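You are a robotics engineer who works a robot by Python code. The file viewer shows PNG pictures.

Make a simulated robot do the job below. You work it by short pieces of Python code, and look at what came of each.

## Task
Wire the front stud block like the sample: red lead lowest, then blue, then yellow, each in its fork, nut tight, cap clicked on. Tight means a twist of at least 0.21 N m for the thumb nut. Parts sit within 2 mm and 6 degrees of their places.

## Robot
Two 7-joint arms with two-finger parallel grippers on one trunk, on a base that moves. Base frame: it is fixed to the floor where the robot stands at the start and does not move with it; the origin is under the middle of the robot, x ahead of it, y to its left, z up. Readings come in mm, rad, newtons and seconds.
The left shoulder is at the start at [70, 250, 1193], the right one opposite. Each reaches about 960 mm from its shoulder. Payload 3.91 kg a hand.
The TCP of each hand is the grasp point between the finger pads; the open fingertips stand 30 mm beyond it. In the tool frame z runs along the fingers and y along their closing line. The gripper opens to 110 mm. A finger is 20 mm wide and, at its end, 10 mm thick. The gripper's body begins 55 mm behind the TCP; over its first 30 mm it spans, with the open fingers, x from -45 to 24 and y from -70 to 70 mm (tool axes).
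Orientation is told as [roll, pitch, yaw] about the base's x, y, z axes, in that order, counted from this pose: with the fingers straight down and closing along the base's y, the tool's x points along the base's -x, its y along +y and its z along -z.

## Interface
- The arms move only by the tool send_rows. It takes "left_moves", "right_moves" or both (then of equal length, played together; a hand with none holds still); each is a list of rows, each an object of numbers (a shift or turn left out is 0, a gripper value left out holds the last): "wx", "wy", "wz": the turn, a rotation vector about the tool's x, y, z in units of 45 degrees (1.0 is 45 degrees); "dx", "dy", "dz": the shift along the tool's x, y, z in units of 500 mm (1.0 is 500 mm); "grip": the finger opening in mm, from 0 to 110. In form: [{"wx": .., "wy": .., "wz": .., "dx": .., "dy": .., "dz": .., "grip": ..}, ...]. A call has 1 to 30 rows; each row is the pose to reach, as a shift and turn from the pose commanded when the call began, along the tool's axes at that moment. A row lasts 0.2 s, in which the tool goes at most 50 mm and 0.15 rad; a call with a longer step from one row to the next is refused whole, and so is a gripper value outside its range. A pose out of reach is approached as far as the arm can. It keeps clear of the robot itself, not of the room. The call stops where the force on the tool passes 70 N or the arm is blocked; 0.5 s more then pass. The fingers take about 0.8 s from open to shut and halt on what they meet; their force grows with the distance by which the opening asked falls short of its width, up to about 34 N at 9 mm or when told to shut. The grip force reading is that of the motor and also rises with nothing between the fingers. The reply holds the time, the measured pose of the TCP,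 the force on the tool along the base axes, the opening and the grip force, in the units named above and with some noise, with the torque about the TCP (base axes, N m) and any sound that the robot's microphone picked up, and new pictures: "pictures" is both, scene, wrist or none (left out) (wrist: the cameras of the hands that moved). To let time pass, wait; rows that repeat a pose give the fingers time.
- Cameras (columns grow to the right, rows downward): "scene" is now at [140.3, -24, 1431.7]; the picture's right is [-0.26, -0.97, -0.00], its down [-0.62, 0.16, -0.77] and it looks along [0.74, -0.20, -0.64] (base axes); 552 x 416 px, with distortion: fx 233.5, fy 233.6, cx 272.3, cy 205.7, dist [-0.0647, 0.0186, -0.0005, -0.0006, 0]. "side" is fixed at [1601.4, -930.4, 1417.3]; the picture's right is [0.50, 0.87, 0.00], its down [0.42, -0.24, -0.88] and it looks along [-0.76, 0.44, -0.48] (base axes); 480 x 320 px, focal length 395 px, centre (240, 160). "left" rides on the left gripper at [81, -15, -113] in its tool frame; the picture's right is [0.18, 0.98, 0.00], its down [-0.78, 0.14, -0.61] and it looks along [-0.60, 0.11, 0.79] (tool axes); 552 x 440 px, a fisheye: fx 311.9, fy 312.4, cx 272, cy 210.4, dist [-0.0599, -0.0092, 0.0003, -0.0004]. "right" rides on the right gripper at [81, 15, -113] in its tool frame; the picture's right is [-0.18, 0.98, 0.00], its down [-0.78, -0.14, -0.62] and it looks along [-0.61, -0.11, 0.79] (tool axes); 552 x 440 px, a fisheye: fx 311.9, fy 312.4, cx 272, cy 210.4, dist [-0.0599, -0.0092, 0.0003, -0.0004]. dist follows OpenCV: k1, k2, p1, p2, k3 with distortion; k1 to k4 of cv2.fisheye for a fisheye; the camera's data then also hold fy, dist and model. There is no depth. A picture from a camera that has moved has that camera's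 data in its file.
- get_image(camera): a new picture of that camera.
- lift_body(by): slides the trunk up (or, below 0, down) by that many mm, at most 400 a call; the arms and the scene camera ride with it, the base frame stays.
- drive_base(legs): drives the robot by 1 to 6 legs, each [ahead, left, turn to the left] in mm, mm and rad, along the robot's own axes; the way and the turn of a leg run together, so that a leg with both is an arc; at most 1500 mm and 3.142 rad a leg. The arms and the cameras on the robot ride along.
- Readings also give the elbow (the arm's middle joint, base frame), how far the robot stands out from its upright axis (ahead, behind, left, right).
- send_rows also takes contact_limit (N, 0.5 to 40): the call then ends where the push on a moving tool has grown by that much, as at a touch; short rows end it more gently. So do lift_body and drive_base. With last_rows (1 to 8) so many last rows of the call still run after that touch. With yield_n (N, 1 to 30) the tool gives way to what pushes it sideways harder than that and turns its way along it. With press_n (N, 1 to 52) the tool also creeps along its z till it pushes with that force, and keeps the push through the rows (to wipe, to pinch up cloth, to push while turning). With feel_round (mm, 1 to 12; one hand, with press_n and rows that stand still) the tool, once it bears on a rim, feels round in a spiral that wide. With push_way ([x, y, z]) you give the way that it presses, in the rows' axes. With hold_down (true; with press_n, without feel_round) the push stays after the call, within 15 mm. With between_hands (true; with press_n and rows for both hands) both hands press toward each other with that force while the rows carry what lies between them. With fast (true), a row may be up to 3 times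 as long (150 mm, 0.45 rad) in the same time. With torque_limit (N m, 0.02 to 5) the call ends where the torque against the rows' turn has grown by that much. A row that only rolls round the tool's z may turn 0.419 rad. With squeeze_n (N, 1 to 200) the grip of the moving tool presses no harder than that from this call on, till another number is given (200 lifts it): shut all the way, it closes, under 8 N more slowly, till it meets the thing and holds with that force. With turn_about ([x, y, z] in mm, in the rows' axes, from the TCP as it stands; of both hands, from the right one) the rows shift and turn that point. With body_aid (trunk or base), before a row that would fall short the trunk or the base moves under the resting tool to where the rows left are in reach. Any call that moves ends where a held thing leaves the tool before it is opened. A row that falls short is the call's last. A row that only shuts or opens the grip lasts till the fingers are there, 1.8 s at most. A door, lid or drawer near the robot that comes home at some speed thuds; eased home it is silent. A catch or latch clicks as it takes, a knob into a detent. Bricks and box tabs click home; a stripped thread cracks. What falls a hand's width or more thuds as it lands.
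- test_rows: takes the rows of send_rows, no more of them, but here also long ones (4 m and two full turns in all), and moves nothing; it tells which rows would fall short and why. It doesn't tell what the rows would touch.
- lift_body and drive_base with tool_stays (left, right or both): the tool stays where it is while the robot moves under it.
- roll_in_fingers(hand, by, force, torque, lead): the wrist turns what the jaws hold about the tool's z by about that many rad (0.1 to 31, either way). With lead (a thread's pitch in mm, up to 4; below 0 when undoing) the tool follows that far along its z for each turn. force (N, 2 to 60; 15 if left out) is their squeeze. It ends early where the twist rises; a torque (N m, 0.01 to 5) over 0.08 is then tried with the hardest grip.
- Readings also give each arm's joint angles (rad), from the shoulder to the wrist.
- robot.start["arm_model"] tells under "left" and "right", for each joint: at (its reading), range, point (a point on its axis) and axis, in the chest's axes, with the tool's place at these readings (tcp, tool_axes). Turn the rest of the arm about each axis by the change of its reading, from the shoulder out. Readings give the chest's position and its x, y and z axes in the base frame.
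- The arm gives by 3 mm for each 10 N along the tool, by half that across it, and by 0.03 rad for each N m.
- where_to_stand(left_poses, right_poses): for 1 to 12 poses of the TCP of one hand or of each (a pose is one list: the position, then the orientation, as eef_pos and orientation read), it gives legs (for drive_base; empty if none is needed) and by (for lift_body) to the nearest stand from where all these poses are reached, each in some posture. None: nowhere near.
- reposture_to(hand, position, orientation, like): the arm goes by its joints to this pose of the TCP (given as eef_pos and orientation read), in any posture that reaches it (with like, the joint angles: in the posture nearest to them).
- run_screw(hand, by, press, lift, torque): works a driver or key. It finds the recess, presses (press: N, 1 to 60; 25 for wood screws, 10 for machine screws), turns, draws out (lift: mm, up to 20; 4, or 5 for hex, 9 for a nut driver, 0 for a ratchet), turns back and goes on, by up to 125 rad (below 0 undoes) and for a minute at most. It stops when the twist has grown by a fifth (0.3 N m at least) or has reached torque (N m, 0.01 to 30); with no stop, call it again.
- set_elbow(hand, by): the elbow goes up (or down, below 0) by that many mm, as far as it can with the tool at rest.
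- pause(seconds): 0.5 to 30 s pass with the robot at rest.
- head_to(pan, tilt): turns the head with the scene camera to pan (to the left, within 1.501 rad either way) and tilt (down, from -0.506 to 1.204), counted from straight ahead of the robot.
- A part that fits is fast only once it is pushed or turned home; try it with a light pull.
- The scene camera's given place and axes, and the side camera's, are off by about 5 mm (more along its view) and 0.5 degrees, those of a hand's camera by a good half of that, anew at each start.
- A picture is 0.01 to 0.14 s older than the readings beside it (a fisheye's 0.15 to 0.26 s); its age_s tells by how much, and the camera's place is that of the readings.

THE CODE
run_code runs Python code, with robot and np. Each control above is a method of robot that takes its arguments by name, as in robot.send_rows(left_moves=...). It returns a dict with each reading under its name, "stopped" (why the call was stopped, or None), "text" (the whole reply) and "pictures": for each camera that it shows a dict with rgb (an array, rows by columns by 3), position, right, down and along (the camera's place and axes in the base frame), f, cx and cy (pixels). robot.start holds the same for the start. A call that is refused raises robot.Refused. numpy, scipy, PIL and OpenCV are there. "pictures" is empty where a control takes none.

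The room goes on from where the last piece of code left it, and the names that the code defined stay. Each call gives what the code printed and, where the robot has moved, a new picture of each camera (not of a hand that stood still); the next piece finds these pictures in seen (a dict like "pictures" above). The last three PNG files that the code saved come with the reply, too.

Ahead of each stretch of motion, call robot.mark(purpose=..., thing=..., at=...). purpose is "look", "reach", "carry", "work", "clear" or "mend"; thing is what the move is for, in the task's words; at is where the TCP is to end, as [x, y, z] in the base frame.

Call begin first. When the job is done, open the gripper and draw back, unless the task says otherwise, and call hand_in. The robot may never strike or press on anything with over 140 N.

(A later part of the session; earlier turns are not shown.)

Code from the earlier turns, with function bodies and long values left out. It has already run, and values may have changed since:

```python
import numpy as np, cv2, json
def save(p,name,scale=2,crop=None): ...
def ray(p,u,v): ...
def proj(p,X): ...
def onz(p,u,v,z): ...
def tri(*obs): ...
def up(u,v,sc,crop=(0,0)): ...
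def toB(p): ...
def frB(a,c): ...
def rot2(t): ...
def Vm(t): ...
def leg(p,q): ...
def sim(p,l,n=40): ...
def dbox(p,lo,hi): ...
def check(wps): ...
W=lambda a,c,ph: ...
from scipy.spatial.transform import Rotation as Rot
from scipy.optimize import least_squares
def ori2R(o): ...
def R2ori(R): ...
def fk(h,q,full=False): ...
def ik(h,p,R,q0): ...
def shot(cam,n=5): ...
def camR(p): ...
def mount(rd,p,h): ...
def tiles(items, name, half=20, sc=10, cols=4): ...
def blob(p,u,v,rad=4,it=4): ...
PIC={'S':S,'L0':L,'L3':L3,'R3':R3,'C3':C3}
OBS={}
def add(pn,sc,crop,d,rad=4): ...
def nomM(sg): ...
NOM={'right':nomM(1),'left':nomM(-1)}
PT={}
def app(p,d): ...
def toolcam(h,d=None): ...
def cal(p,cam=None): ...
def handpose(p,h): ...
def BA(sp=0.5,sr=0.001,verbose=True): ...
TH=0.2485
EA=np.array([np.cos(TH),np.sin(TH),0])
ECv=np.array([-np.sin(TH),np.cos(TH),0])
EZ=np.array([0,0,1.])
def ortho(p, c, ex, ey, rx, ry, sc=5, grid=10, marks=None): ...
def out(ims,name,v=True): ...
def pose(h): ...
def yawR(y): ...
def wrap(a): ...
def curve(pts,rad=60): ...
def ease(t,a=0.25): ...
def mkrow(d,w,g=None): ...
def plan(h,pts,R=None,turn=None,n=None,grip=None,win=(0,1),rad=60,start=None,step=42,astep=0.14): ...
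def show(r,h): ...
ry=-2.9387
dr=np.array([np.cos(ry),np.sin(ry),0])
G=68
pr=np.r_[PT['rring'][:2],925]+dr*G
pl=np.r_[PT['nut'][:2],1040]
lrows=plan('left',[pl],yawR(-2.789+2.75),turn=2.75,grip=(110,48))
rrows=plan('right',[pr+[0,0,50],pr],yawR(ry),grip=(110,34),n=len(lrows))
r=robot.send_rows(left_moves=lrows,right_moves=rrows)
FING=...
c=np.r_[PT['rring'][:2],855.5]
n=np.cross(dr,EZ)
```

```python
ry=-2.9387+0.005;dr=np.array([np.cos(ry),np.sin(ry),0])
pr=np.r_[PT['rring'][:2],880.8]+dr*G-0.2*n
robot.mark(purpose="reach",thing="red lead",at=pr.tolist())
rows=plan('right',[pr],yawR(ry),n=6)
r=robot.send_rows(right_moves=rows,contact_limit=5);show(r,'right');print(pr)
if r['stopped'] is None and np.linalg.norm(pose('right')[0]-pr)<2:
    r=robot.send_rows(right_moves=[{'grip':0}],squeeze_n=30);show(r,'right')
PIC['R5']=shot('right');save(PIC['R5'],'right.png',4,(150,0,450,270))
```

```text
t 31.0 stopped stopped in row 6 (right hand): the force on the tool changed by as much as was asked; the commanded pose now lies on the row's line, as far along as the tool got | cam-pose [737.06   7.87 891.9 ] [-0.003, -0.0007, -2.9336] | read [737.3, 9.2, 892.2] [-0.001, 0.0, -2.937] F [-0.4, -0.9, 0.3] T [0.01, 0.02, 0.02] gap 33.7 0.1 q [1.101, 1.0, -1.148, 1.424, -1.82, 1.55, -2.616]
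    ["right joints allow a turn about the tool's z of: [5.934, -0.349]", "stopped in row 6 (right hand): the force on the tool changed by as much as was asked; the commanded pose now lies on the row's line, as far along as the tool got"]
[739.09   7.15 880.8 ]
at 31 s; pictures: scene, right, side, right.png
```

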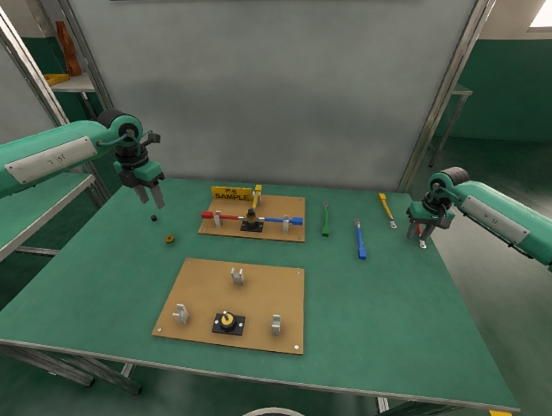

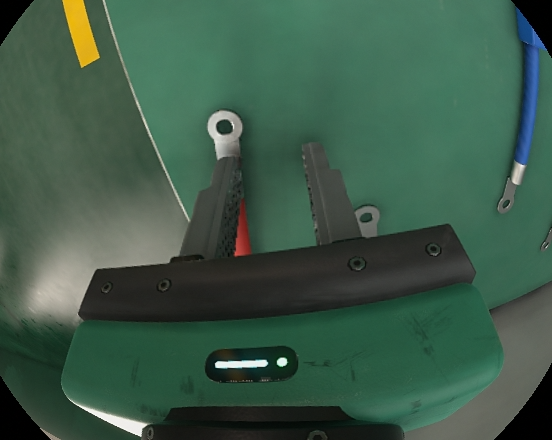

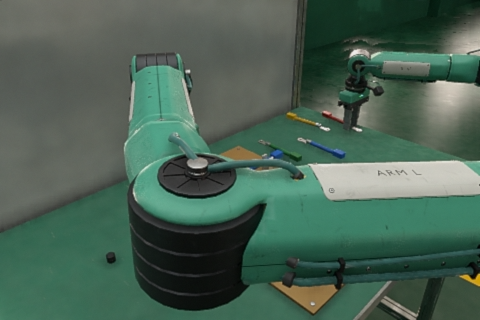

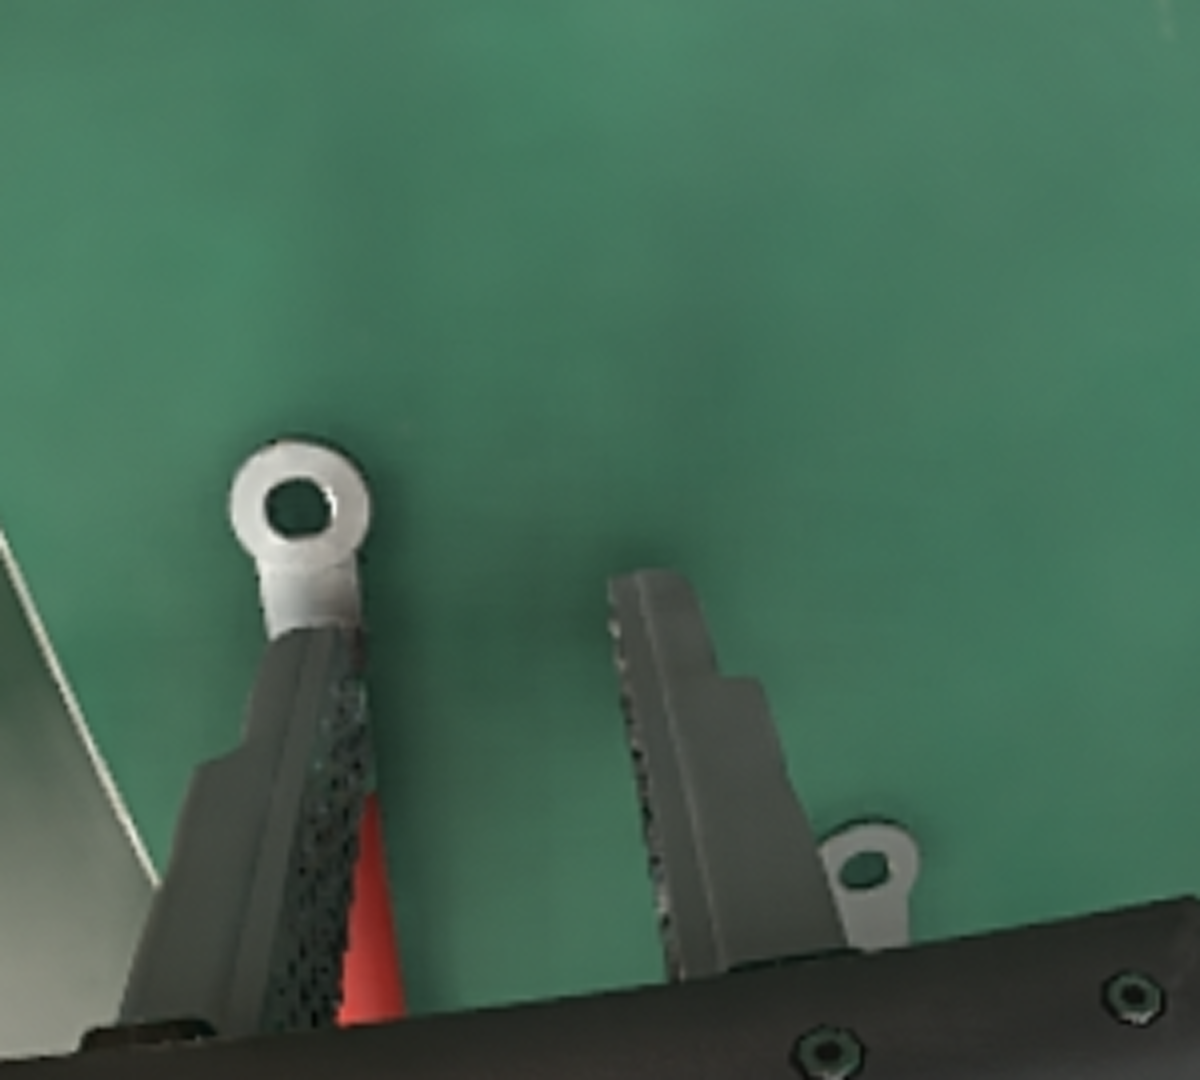

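```python
PIC['C5']=shot('scene');PIC['S5']=shot('side')
p=cal('R5');X=onz(p,*up(300,507,4,(150,0)),850.8);print(X,X-PT['rring'],toB(X))
print(onz(p,*up(864,870,4,(150,0)),850.6),PT['yring'])
c=np.r_[X[:2],855.5]
out([ortho(cal(a),c,dr,n,(-20,180),(-25,35),6) for a in('R5','C5','S5')],'o1.png')
save(PIC['C5'],'scene.png',8,(360,160,480,280));save(PIC['S5'],'side.png',8,(280,80,400,170))
```

```text
[754.57  32.8  850.8 ] [-51.02  11.41  -0.15] [292.4  -45.85]
[695.28 -54.98 850.6 ] [696.91 -55.07 850.64]
at 31 s; pictures: o1.png, scene.png, side.png
```

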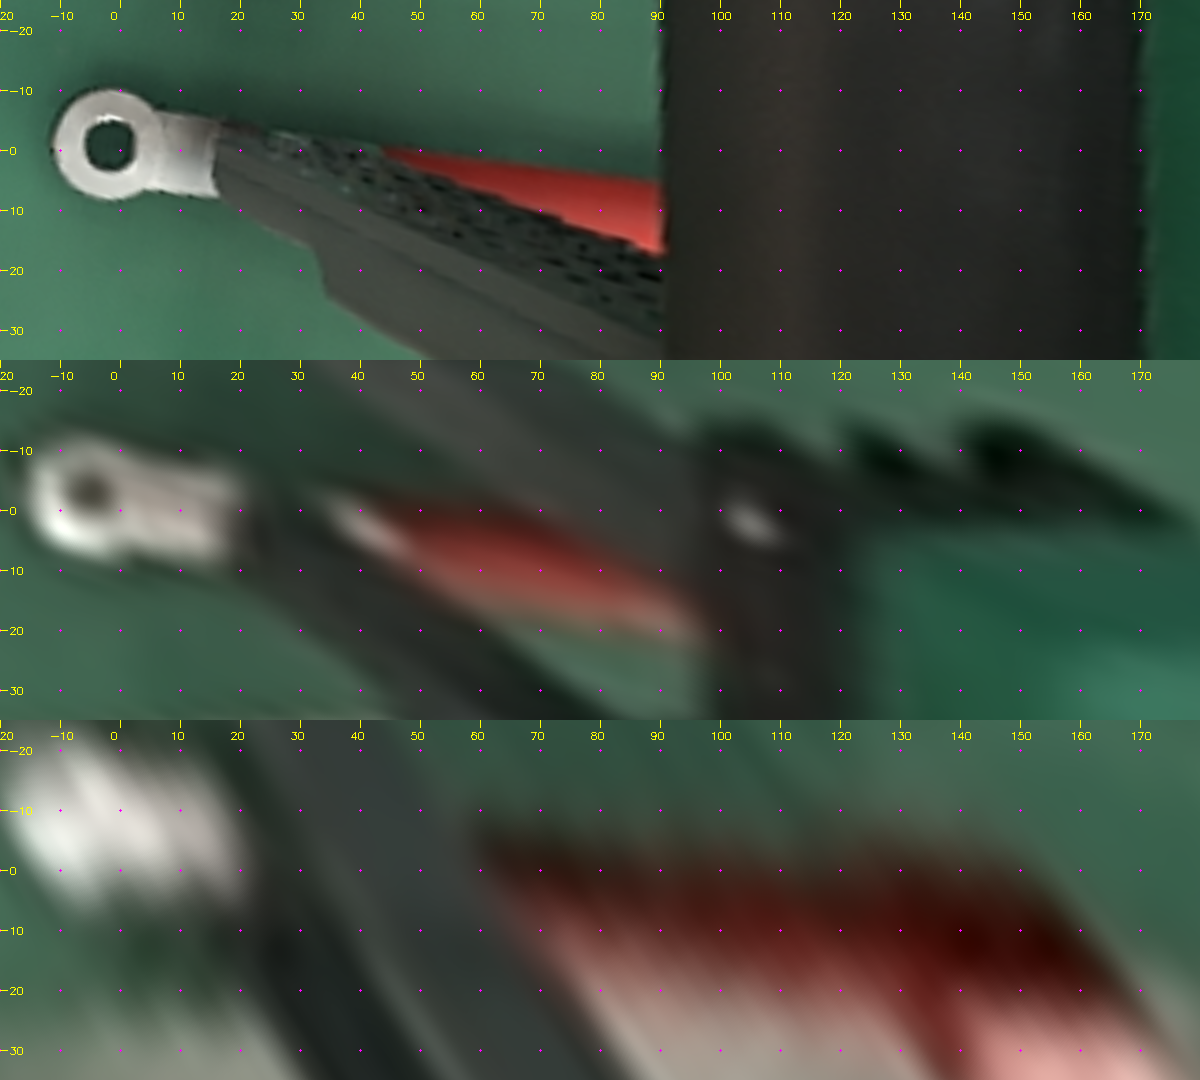

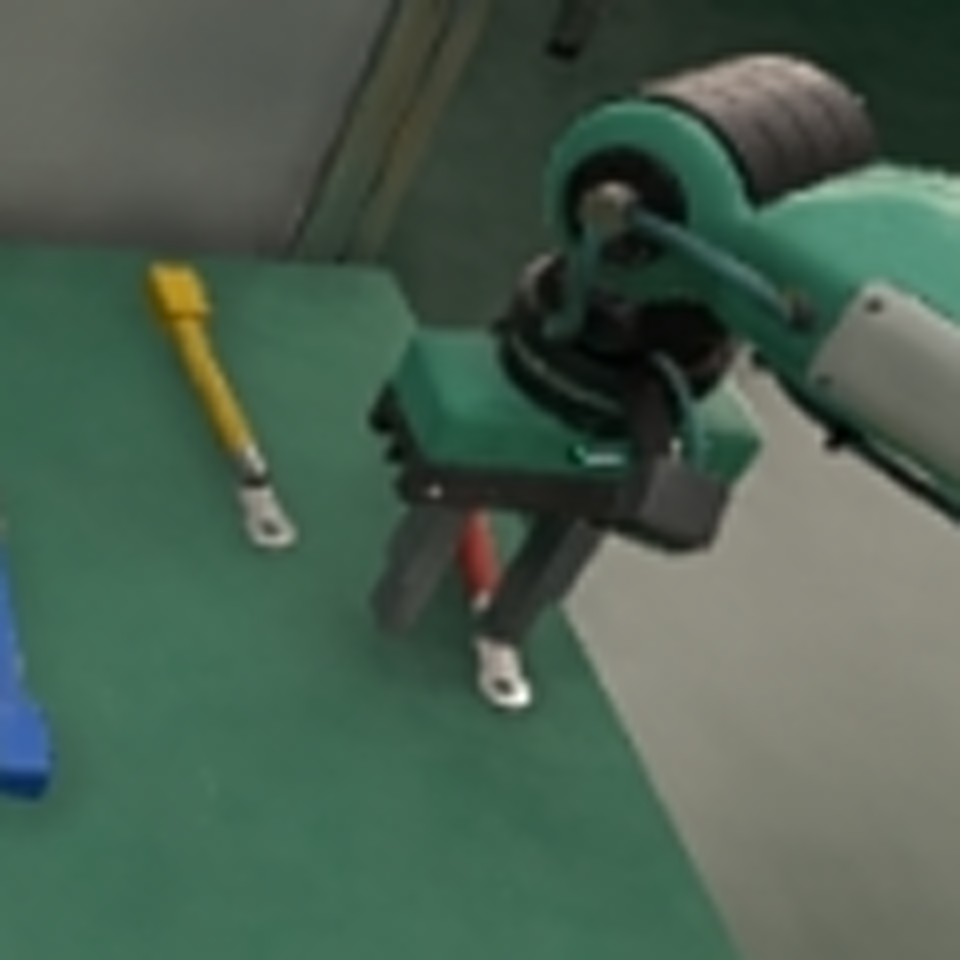

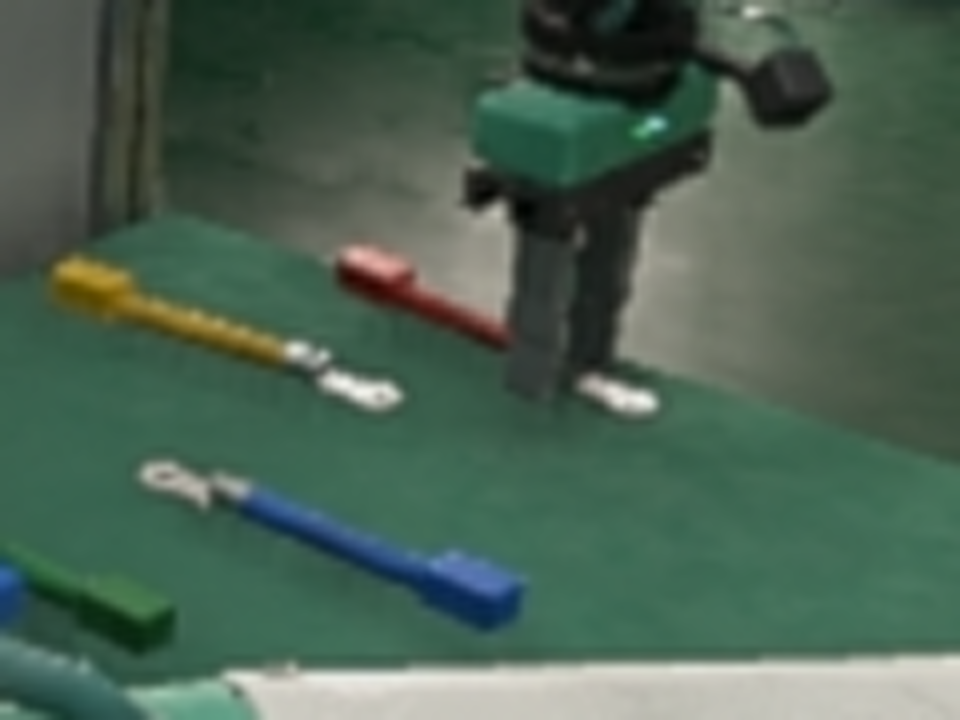

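```python
show(r,'left')
rring=X.copy();ry=ry-0.126;dr=np.array([np.cos(ry),np.sin(ry),0]);n=np.cross(dr,EZ)
pr=np.r_[rring[:2],902]+dr*G
robot.mark(purpose="mend",thing="red lead",at=[pr[0],pr[1],882])
p0,_=pose('right')
rows=plan('right',[p0+[0,0,22],pr+[0,0,12],pr],yawR(ry),n=7,rad=12,win=(0.2,1))
r=robot.send_rows(right_moves=rows);show(r,'right');show(r,'left');print(pr,ry)
PIC['R6']=shot('right');save(PIC['R6'],'right.png',3,(100,0,552,300))
out([ortho(cal('R6'),np.r_[rring[:2],856],dr,n,(-20,180),(-22,22),7)],'o1.png')
```

```text
t 31.0 stopped stopped in row 6 (right hand): the force on the tool changed by as much as was asked; the commanded pose now lies on the row's line, as far along as the tool got | cam-pose [1016.28 -731.99 1038.89] [0.0014, 0.0017, -0.0437] | read [1015.6, -732.5, 1039.3] [0.001, 0.002, -0.043] F [-0.3, 0.5, -1.7] T [0.01, 0.02, 0.01] gap 47.8 0.1 q [1.672, 0.901, -1.614, 1.588, -1.508, 1.6, 0.286]
    ["right joints allow a turn about the tool's z of: [5.934, -0.349]", "stopped in row 6 (right hand): the force on the tool changed by as much as was asked; the commanded pose now lies on the row's line, as far along as the tool got"]
t 32.9 stopped None | cam-pose [687.94  26.25 901.54] [-0.0004, 0.0033, -3.0591] | read [686.5, 27.6, 900.0] [0.0, 0.002, -3.061] F [-1.0, 0.1, -0.1] T [0.01, 0.01, -0.04] gap 34.1 0.0 q [1.161, 0.925, -1.14, 1.204, -1.831, 1.571, -2.639]
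    ["right joints allow a turn about the tool's z of: [5.76, -0.349]"]
t 32.9 stopped None | cam-pose [1016.44 -731.9  1039.16] [0.0012, 0.002, -0.0437] | read [1015.8, -732.3, 1039.6] [0.001, 0.002, -0.043] F [-0.6, -0.3, 0.1] T [-0.03, -0.03, -0.03] gap 47.8 0.0 q [1.672, 0.901, -1.614, 1.59, -1.508, 1.6, 0.288]
    ["right joints allow a turn about the tool's z of: [5.76, -0.349]"]
[686.8   27.23 902.  ] -3.0597
at 33 s; pictures: scene, right, side, right.png, o1.png
```

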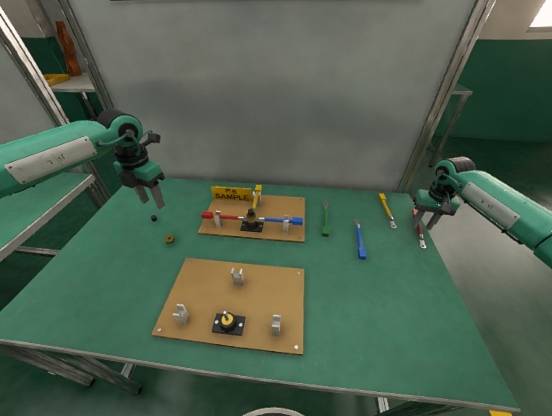

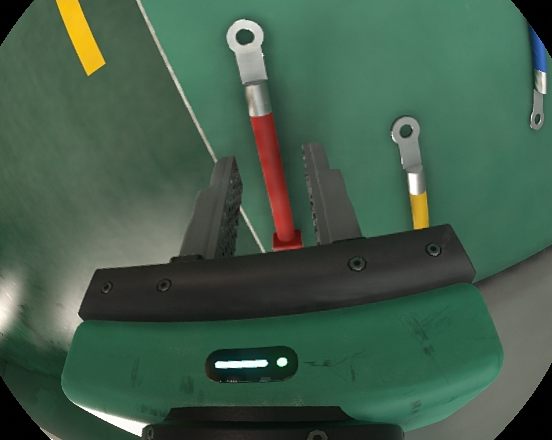

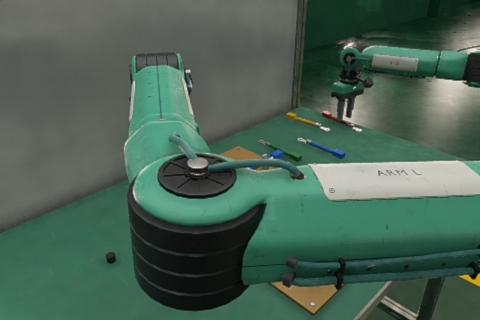

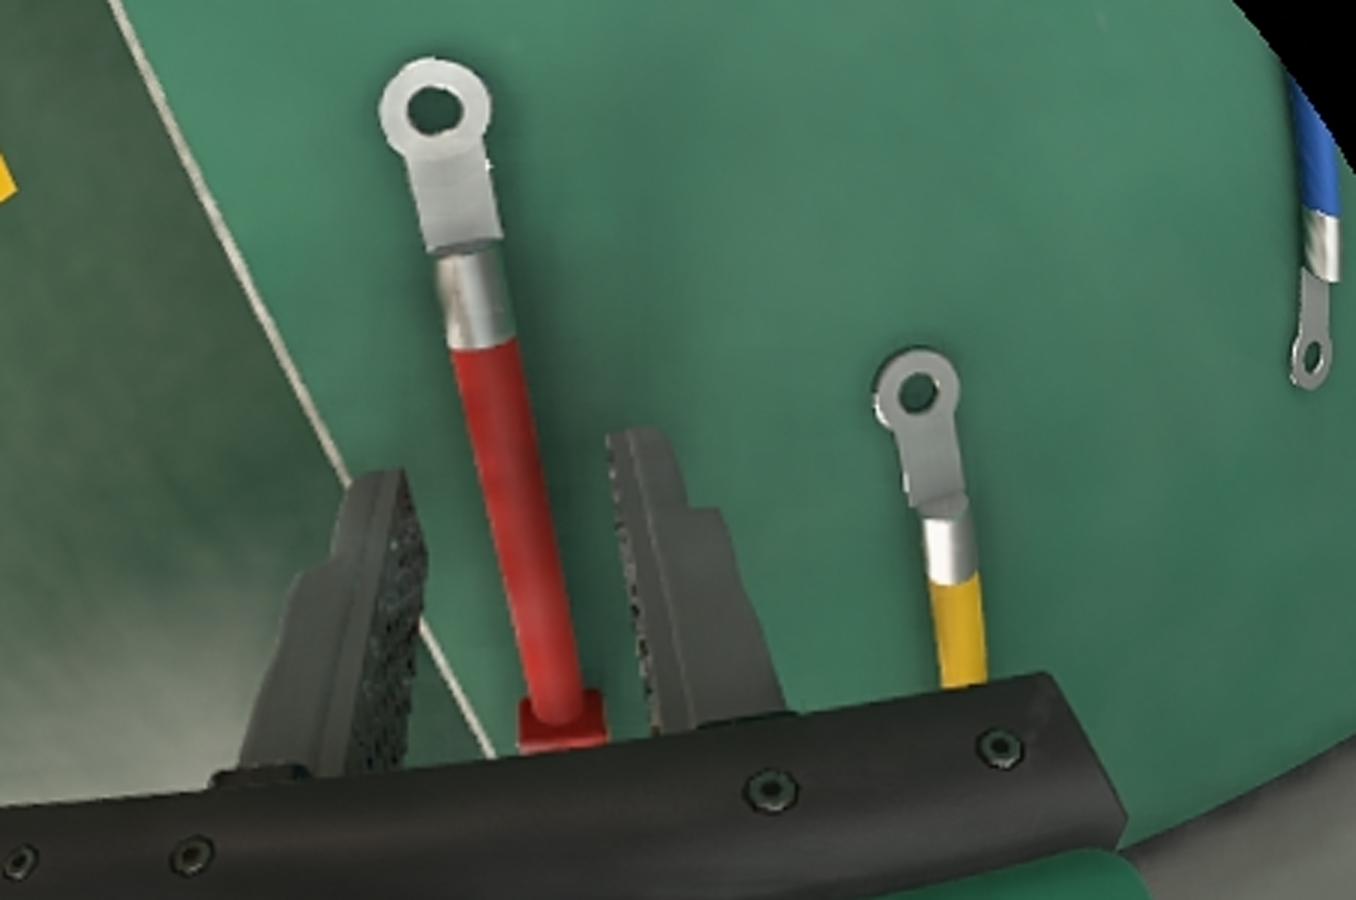

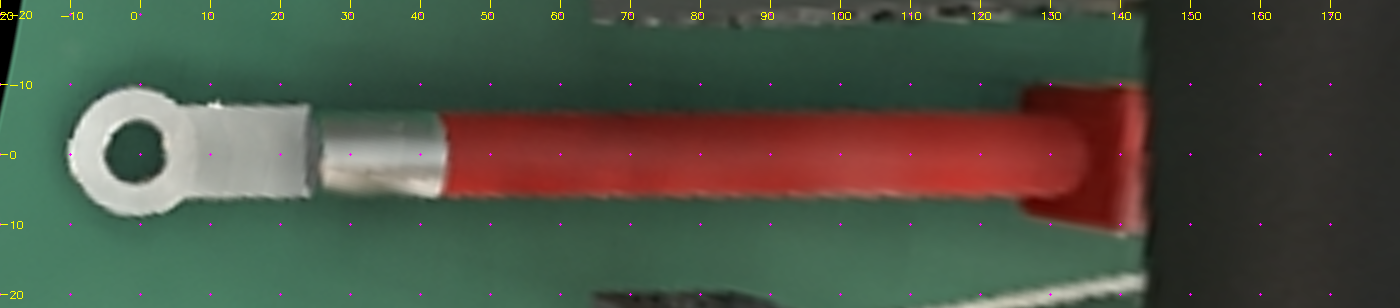

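```python
def ringfit(p,X0,rad=7.0):
    # centre of the dark/green hole in a top view at the ring's height
    im=ortho(p,X0,np.array([1.,0,0]),np.array([0,1.,0]),(-12,12),(-12,12),8,0).astype(float)
    g=(im[...,1]-im[...,0])/(im.sum(2)+20);m=(g>0.06).astype(np.uint8)
    k,lab,st,ce=cv2.connectedComponentsWithStats(m)
    ok=[i for i in range(1,k) if 25*64<st[i,4]<90*64 and st[i,2]<90 and st[i,3]<90]
    if not ok: return None
    c=ce[ok[0]];return np.array(X0)+np.r_[(c+.5)/8-12,0]
pr[2]=881.6
robot.mark(purpose="reach",thing="red lead",at=pr.tolist())
r=robot.send_rows(right_moves=plan('right',[pr],yawR(ry),n=4),contact_limit=5);show(r,'right');print(pr)
PIC['R7']=shot('right');X=ringfit(cal('R7'),rring);print(X,rring)
if r['stopped'] is None and X is not None and np.linalg.norm(X-rring)<3:
    r=robot.send_rows(right_moves=[{'grip':0}],squeeze_n=30);show(r,'right')
PIC['R8']=shot('right');save(PIC['R8'],'right.png',4,(150,0,450,270))
```

```text
t 34.1 stopped None | cam-pose [686.28  27.46 883.04] [0.0018, -0.0032, -3.0666] | read [686.8, 27.8, 881.1] [0.001, -0.003, -3.068] F [0.8, -0.2, 0.1] T [0.02, -0.03, -0.02] gap 34.1 0.0 q [1.134, 0.918, -1.145, 1.189, -1.84, 1.531, -2.637]
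    ["right joints allow a turn about the tool's z of: [5.76, -0.349]"]
[686.8   27.23 881.6 ]
[754.56  34.03 850.8 ] [754.57  32.8  850.8 ]
t 35.2 stopped None | cam-pose [686.68  28.   881.08] [0.0032, -0.0015, -3.0665] | read [686.6, 27.7, 880.7] [0.001, -0.001, -3.068] F [0.4, -0.3, 1.0] T [0.0, 0.04, 0.02] gap 10.4 28.6 q [1.134, 0.916, -1.145, 1.183, -1.838, 1.531, -2.641]
    ['left_mean force: [0.09, -0.01, -0.02]', 'right_mean force: [0.19, 0.17, 0.16]', "right joints allow a turn about the tool's z of: [5.76, -0.349]"]
at 35 s; pictures: scene, right, side, right.png
```

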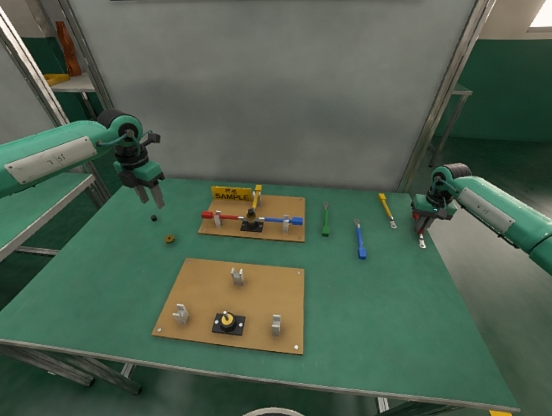

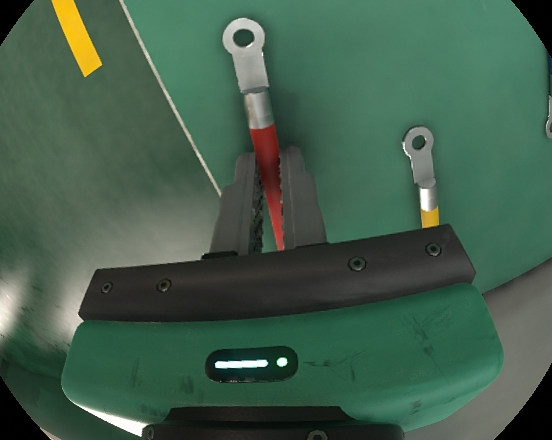

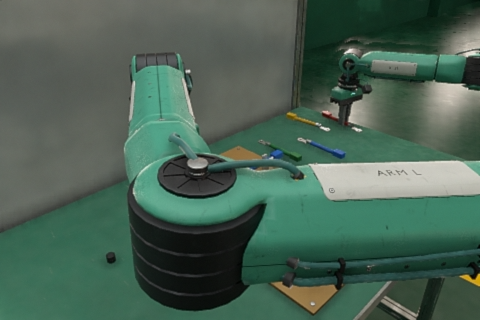

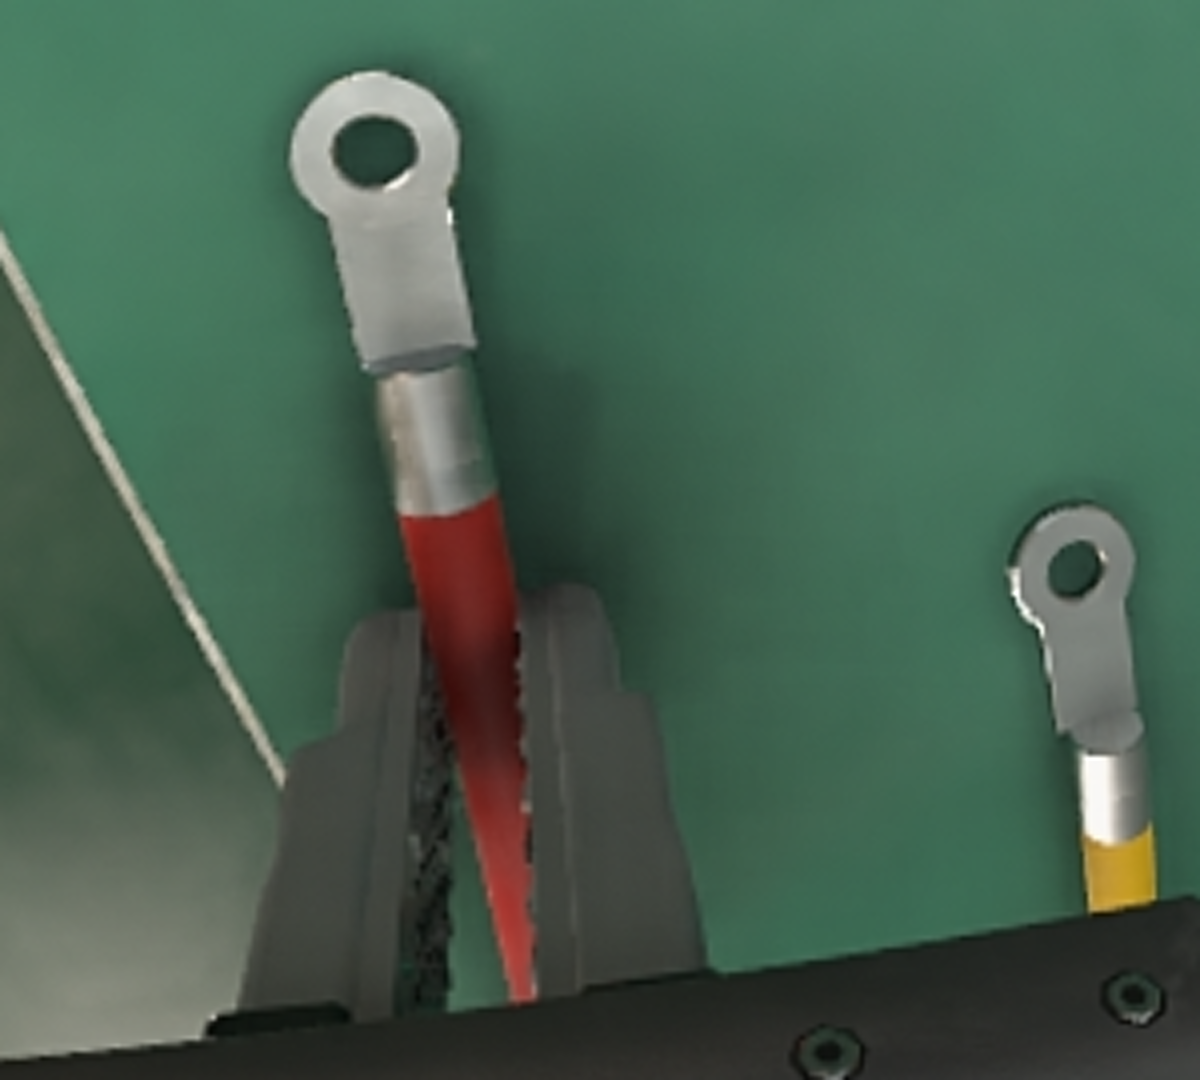

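```python
RD={'R3':([962.5,-27.5,1116.0],[0.003,0.005,-2.783]),'R4':([740.7,8.2,924.4],[0,0,-2.937]),'R5':([737.3,9.2,892.2],[-0.001,0,-2.937]),'R6':([686.5,27.6,900.0],[0,0.002,-3.061]),'R7':([686.8,27.8,881.1],[0.001,-0.003,-3.068]),'R8':([686.6,27.7,880.7],[0.001,-0.001,-3.068])}
def withpose(p,pos,R):
    t,M=NOM[p['cam']];o=dict(p);o['position']=np.array(pos)+R@t;o['right'],o['down'],o['along']=(R@M).T;return o
for a,(pos,o) in RD.items():
    X=ringfit(cal(PIC[a]),np.r_[PT['yring'][:2],851.]);Y=ringfit(cal(withpose(PIC[a],pos,ori2R(o))),np.r_[PT['yring'][:2],851.])
    print(a,X,Y,None if X is None else proj(cal(PIC[a]),X))
    if X is not None and a not in('R3','R4'): OBS[(a,'yring')]=tuple(proj(cal(PIC[a]),X))
for a in('R5','R6','R7'):
    X=ringfit(cal(PIC[a]),rring);OBS[(a,'rring2')]=tuple(proj(cal(PIC[a]),X));print(a,X,ringfit(cal(withpose(PIC[a],RD[a][0],ori2R(RD[a][1]))),rring))
OBS[('R6','bring')]=up(1312,356,3,(100,0))
def intool(p):
    o=toolcam(p['cam']);o['rgb']=p['rgb'];return o
ringT=ringfit(intool(PIC['R8']),[68,0,30.]);print('ring in tool',ringT)
yaw_red=TH-np.pi/2;ST=PT['stud'].copy()
tgt=np.r_[ST[:2],935]-yawR(yaw_red)@ringT;print(tgt)
def rdpose(r,h): return np.array(r[h+'_eef_pos']),ori2R(r[h+'_orientation'])
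st=rdpose(r,'right');p0=st[0]
rows=plan('right',[p0+[0,0,110],tgt+[0,0,35],tgt],yawR(yaw_red),start=st,win=(0.15,0.95),rad=70);print(len(rows))
print(robot.test_rows(right_moves=rows)['text'])
```

```text
R3 [697.15 -55.05 851.  ] [699.89 -54.85 851.  ] [258.83 236.45]
R4 [697.63 -55.17 851.  ] [697.37 -53.49 851.  ] [353.53 190.83]
R5 [695.41 -54.99 851.  ] [695.2  -53.75 851.  ] [365.82 217.36]
R6 [695.3  -55.36 851.  ] [694.31 -53.35 851.  ] [405.55 130.71]
R7 [695.79 -53.19 851.  ] [697.2  -51.83 851.  ] [416.17 139.39]
R8 [695.52 -53.27 851.  ] [695.62 -53.24 851.  ] [418.23 142.03]
R5 [754.38  33.13 850.8 ] [754.64  34.37 850.8 ]
R6 [754.85  33.06 850.8 ] [753.5   34.11 850.8 ]
R7 [754.56  34.03 850.8 ] [755.26  34.09 850.8 ]
ring in tool [68.34  0.17 30.  ]
[1198.67 -495.99  965.  ]
27
every row is in reach
at 35 s; pictures: scene, side
```

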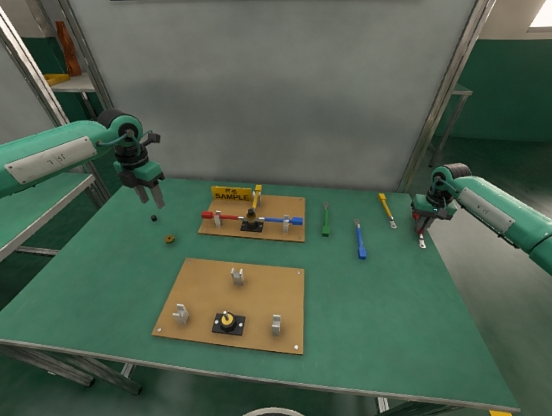

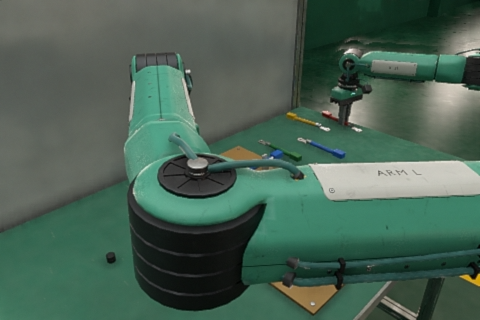

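```python
robot.mark(purpose="carry",thing="red lead",at=[tgt[0],tgt[1],921])
r=robot.send_rows(right_moves=rows);show(r,'right')
PIC['R9']=shot('right');PIC['L9']=shot('left');PIC['C9']=shot('scene')
save(PIC['R9'],'right.png',3,(0,0,552,280));save(PIC['L9'],'left.png',6,(360,160,552,340))
out([ortho(intool(PIC[a]),ringT,np.array([0,1.,0]),np.array([-1.,0,0]),(-20,20),(-18,50),14,2) for a in('R8','R9')],'o1.png',False)
```

```text
t 41.7 stopped None | cam-pose [1199.89 -494.71  966.17] [0.0008, -0.001, -1.3223] | read [1201.2, -491.3, 965.0] [0.002, 0.0, -1.324] F [0.2, -0.3, -1.0] T [0.04, -0.04, -0.01] gap 10.3 28.8 q [1.422, -0.101, -1.545, 1.766, -1.712, 1.639, -2.742]
    ["right joints allow a turn about the tool's z of: [5.76, -0.175]"]
at 42 s; pictures: scene, right, side, right.png, left.png, o1.png
```

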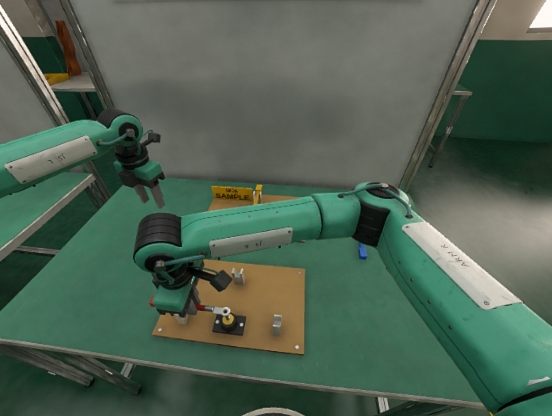

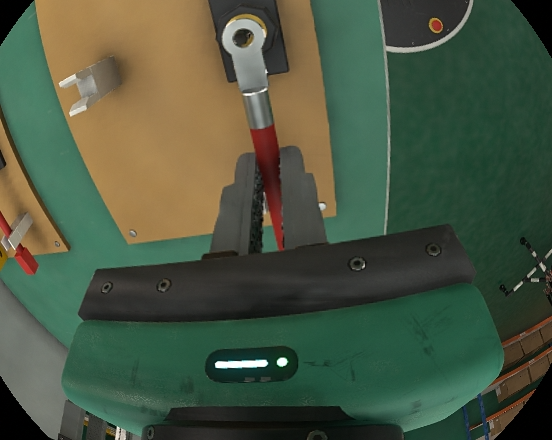

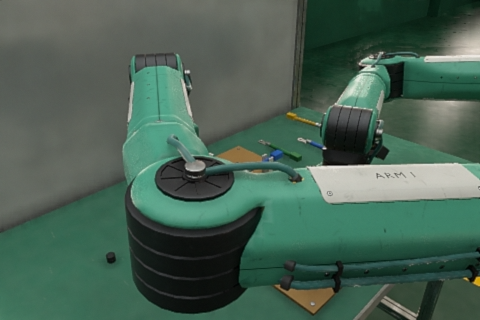

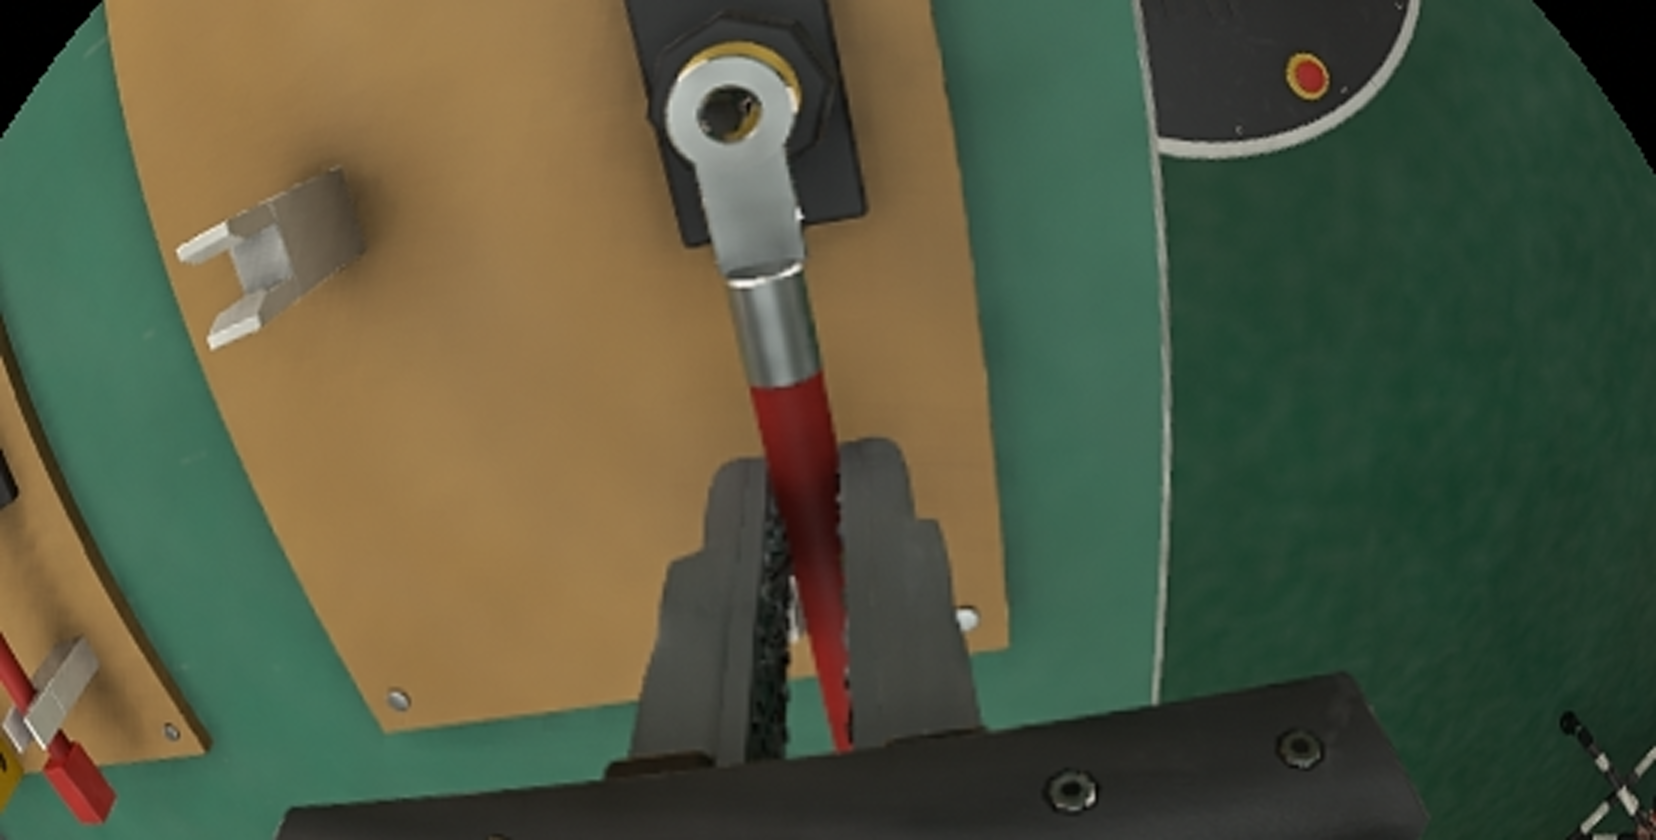

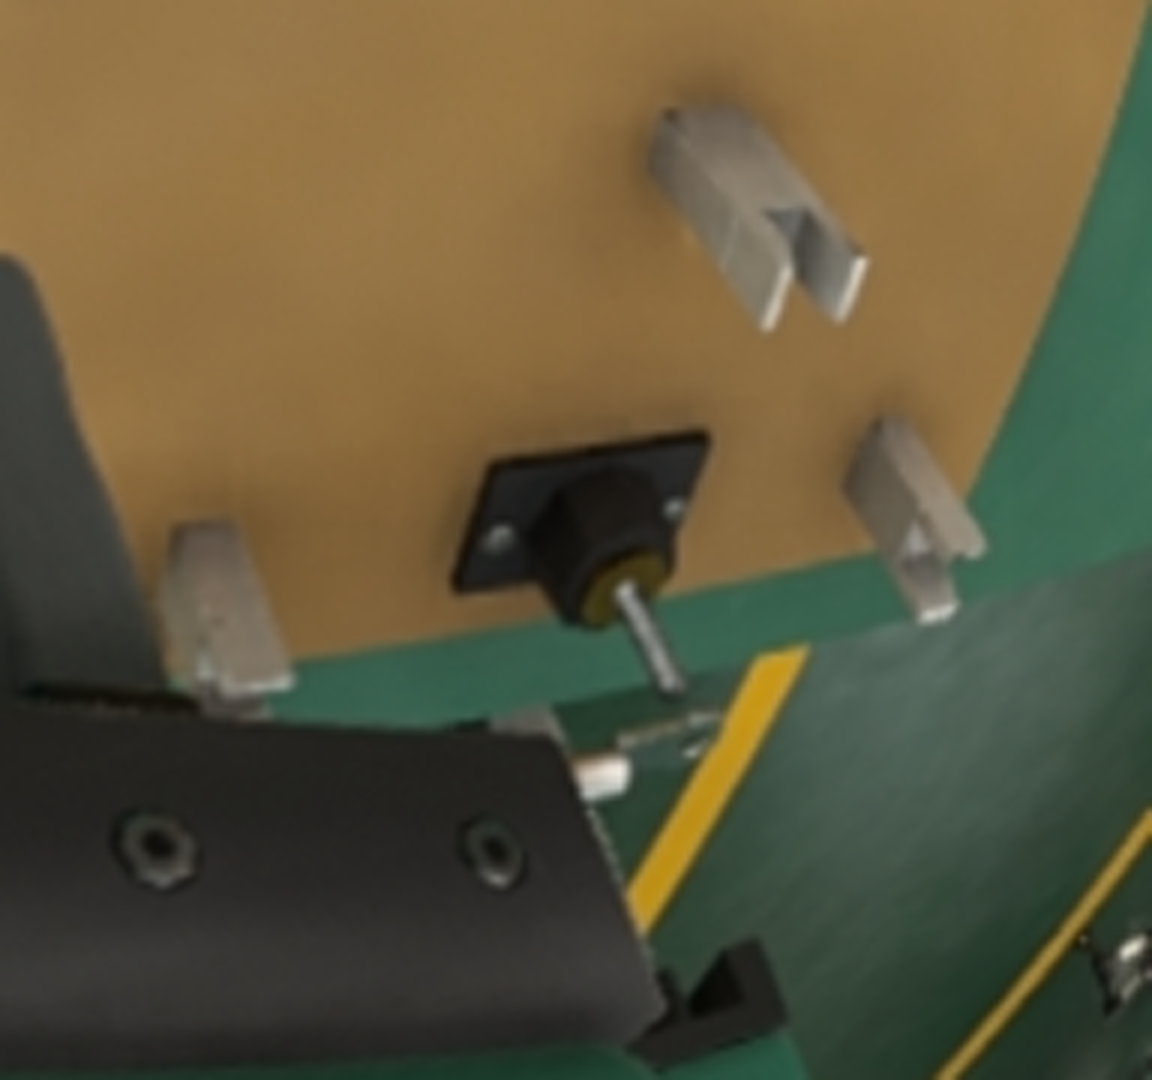

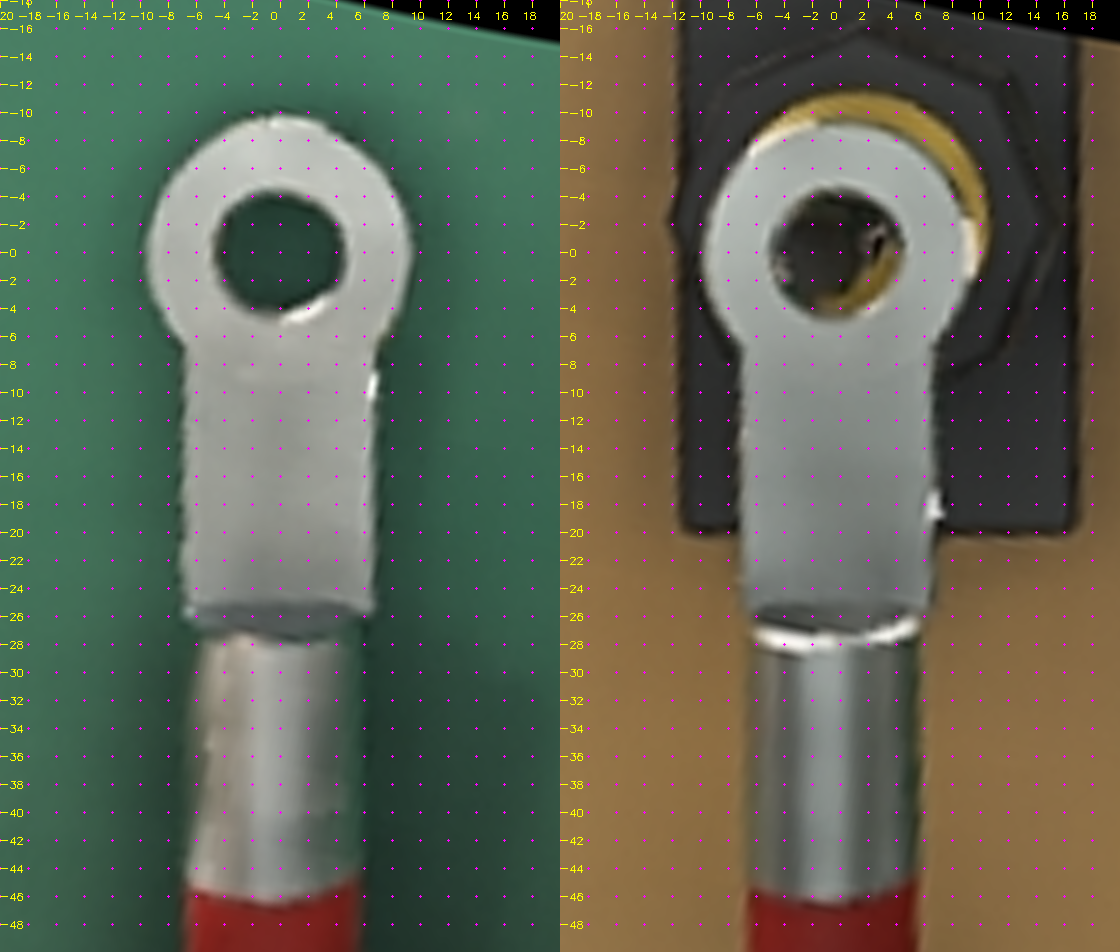

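```python
TY=np.array([0,1.,0]);TX=np.array([1.,0,0])
def circ(im,cx,cy,rr,rx0,ry0,sc,col=(0,255,255)):
    for t in np.linspace(0,2*np.pi,40,endpoint=False): cv2.circle(im,(int((cx+rr*np.cos(t)-rx0)*sc),int((cy+rr*np.sin(t)-ry0)*sc)),1,col,-1)
def circfit(p,c,ex,ey,r0,r1,feat,angs=None,fixr=None):
    # strongest outward fall of feat along rays
    im=p['rgb'].astype(np.float32);c=np.array(c,float)
    for it in range(3):
        pts=[];ws=[];rs=np.arange(r0,r1,0.05)
        for t in (np.radians(np.arange(0,360,5)) if angs is None else np.radians(angs)):
            uv=proj(p,c+rs[:,None]*(np.cos(t)*ex+np.sin(t)*ey)).astype(np.float32)
            v=feat(cv2.remap(im,uv[None,:,0],uv[None,:,1],cv2.INTER_CUBIC)[0])
            from scipy.ndimage import gaussian_filter1d
            g=-gaussian_filter1d(v,6,order=1,mode='nearest');i=g.argmax();pts.append(rs[i]*np.array([np.cos(t),np.sin(t)]));ws.append(g[i])
        pts=np.array(pts);ws=np.array(ws);pts=pts[ws>0.4*np.percentile(ws,85)]
        o=least_squares(lambda x:np.r_[np.linalg.norm(pts-x[:2],axis=1)-x[2],0 if fixr is None else 100*(x[2]-fixr)],[0,0,fixr or (r0+r1)/2],loss='soft_l1',f_scale=0.15)
        c=c+o.x[0]*ex+o.x[1]*ey
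    return c,o.x[2],np.median(np.abs(o.fun)),len(pts)
gold=lambda v:v[:,0]-v[:,2]
p=intool(PIC['R9'])
pad=circfit(p,[67.5,-3.3,77],TY,-TX,10.5,15,gold,np.arange(215,365,4));print('pad',pad)
rg=circfit(p,ringT,TY,-TX,8,11,lambda v:v[:,2],np.arange(145,395,5));print('ring',rg)
print('hole',circfit(p,ringT,TY,-TX,3.5,6,lambda v:-v[:,2]))
ims=[]
for z in(43,77,104):
    im=ortho(p,[pad[0][0],pad[0][1],z],TY,-TX,(-24,24),(-24,42),10,2);im=(255*(im/255.)**0.7).astype(np.uint8);circ(im,0,0,{43:3,77:pad[1],104:20}[z],-24,-24,10);ims.append(im)
out(ims,'o1.png',False)
add('R9',3,(0,0),dict(fsBL=(399,700),ssFL=(171,732)),5.5);OBS[('R9','fsFL')]=up(965,618,3)
OBS[('R9','pad')]=tuple(proj(p,pad[0]));OBS[('L4','pad')]=up(1390,779,3);OBS[('C3','pad')]=up(436,745,5,(140,170));OBS[('S','pad')]=up(1046,717,3)
BA(0.8,0.002)
```

```text
pad (array([66.85, -3.46, 77.  ]), np.float64(13.064370261444662), np.float64(0.057802135897264684), 35)
ring (array([68.1, -0.1, 30. ]), np.float64(9.487395038715055), np.float64(0.10917977082535835), 50)
hole (array([68.2 , -0.13, 30.  ]), np.float64(4.672973160752051), np.float64(0.12587386071548679), 72)
S rms 0.19 [0.04 0.07 0.02] [-0.21  0.18  0.23] []
L0 rms 0.09 [-0.35 -0.24 -0.26] [ 1.12 -1.2  -0.77] []
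L3 rms 0.25 [ 0.    0.01 -0.98] [-0.52 -0.03 -1.01] [('cap', [0.9, 0.2])]
R3 rms 0.26 [-0.13 -0.54 -0.08] [ 0.42 -0.59  0.47] []
C3 rms 0.20 [-0.05 -0.1   0.14] [-0.06  0.07  0.06] []
R4 rms 0.12 [-0.47  0.86  0.63] [-1.23 -0.93 -0.49] []
L4 rms 0.28 [-0.06 -1.82 -0.55] [1.27 0.44 0.72] []
R5 rms 0.03 [-0.2  -0.43  0.06] [ 0.51 -0.26 -0.15] []
R6 rms 0.08 [-0.34 -0.51  0.43] [ 0.4  -0.29 -0.61] []
R7 rms 0.09 [ 0.57  0.04 -1.01] [0.17 0.91 0.21] []
R8 rms 0.07 [ 0.85 -0.26 -0.48] [0.35 0.96 0.05] []
R9 rms 0.09 [ 0.52 -0.56 -0.37] [0.68 1.17 0.77] []
right fing [-0.35  0.3   0.21  0.54 -0.25  0.29 -0.17  0.52  0.69 -0.29  0.53 -1.16
 -1.19  0.47]
left fing [ 0.7  -0.29  0.73  1.05 -0.03  0.16 -0.39  1.02  1.69 -0.1  -1.18 -0.36
 -1.31 -0.34]
left [-1.4  -4.26  2.31] [ 1.92 -6.09 -4.71] sd [0.4  0.44 0.58]
right [ 0.36 -0.35  2.36] [-1.1   2.09  2.05] sd [0.41 0.51 0.56]
scene [-2.78 -6.16  9.8 ] [-1.43  1.75  1.41] sd [2.11 2.66 1.37]
side [2.41 4.45 0.93] [-5.36  4.62  6.02] sd [2.19 2.15 2.03]
bring [ 712.21 -180.34  850.4 ] [0.58 0.61 0.81]
bsR [1173.06 -400.77  864.16] [0.77 0.9  1.19]
cap [ 955.68 -850.49  863.72] [0.96 1.08 1.27]
fsBL [1065.29 -623.67  857.29] [0.71 0.69 0.84]
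fsBR [ 986.44 -313.52  857.36] [0.57 0.64 0.85]
fsFL [1251.58 -576.56  857.21] [0.8  0.85 0.87]
fsFR [1172.74 -265.93  857.35] [0.86 1.07 0.87]
gring [ 659.52 -297.93  850.37] [0.73 0.75 0.93]
nut [1014.65 -732.63  862.94] [0.81 0.8  1.07]
pad [1180.98 -429.78  888.4 ] [0.63 0.66 1.09]
rring [804.85  21.57 851.07] [0.57 0.49 1.04]
rring2 [755.37  33.18 851.62] [0.57 0.5  1.59]
ssBR [ 677.01 -392.46  857.23] [1.03 1.24 0.86]
ssFL [ 941.74 -654.46  857.44] [0.75 0.7  0.85]
ssFR [ 862.4  -344.92  857.17] [0.64 0.63 0.84]
stud [1181.11 -430.35  923.14] [0.76 0.9  1.05]
yring [695.92 -54.8  851.  ] [0.57 0.47 0.85]
at 42 s; pictures: o1.png
```

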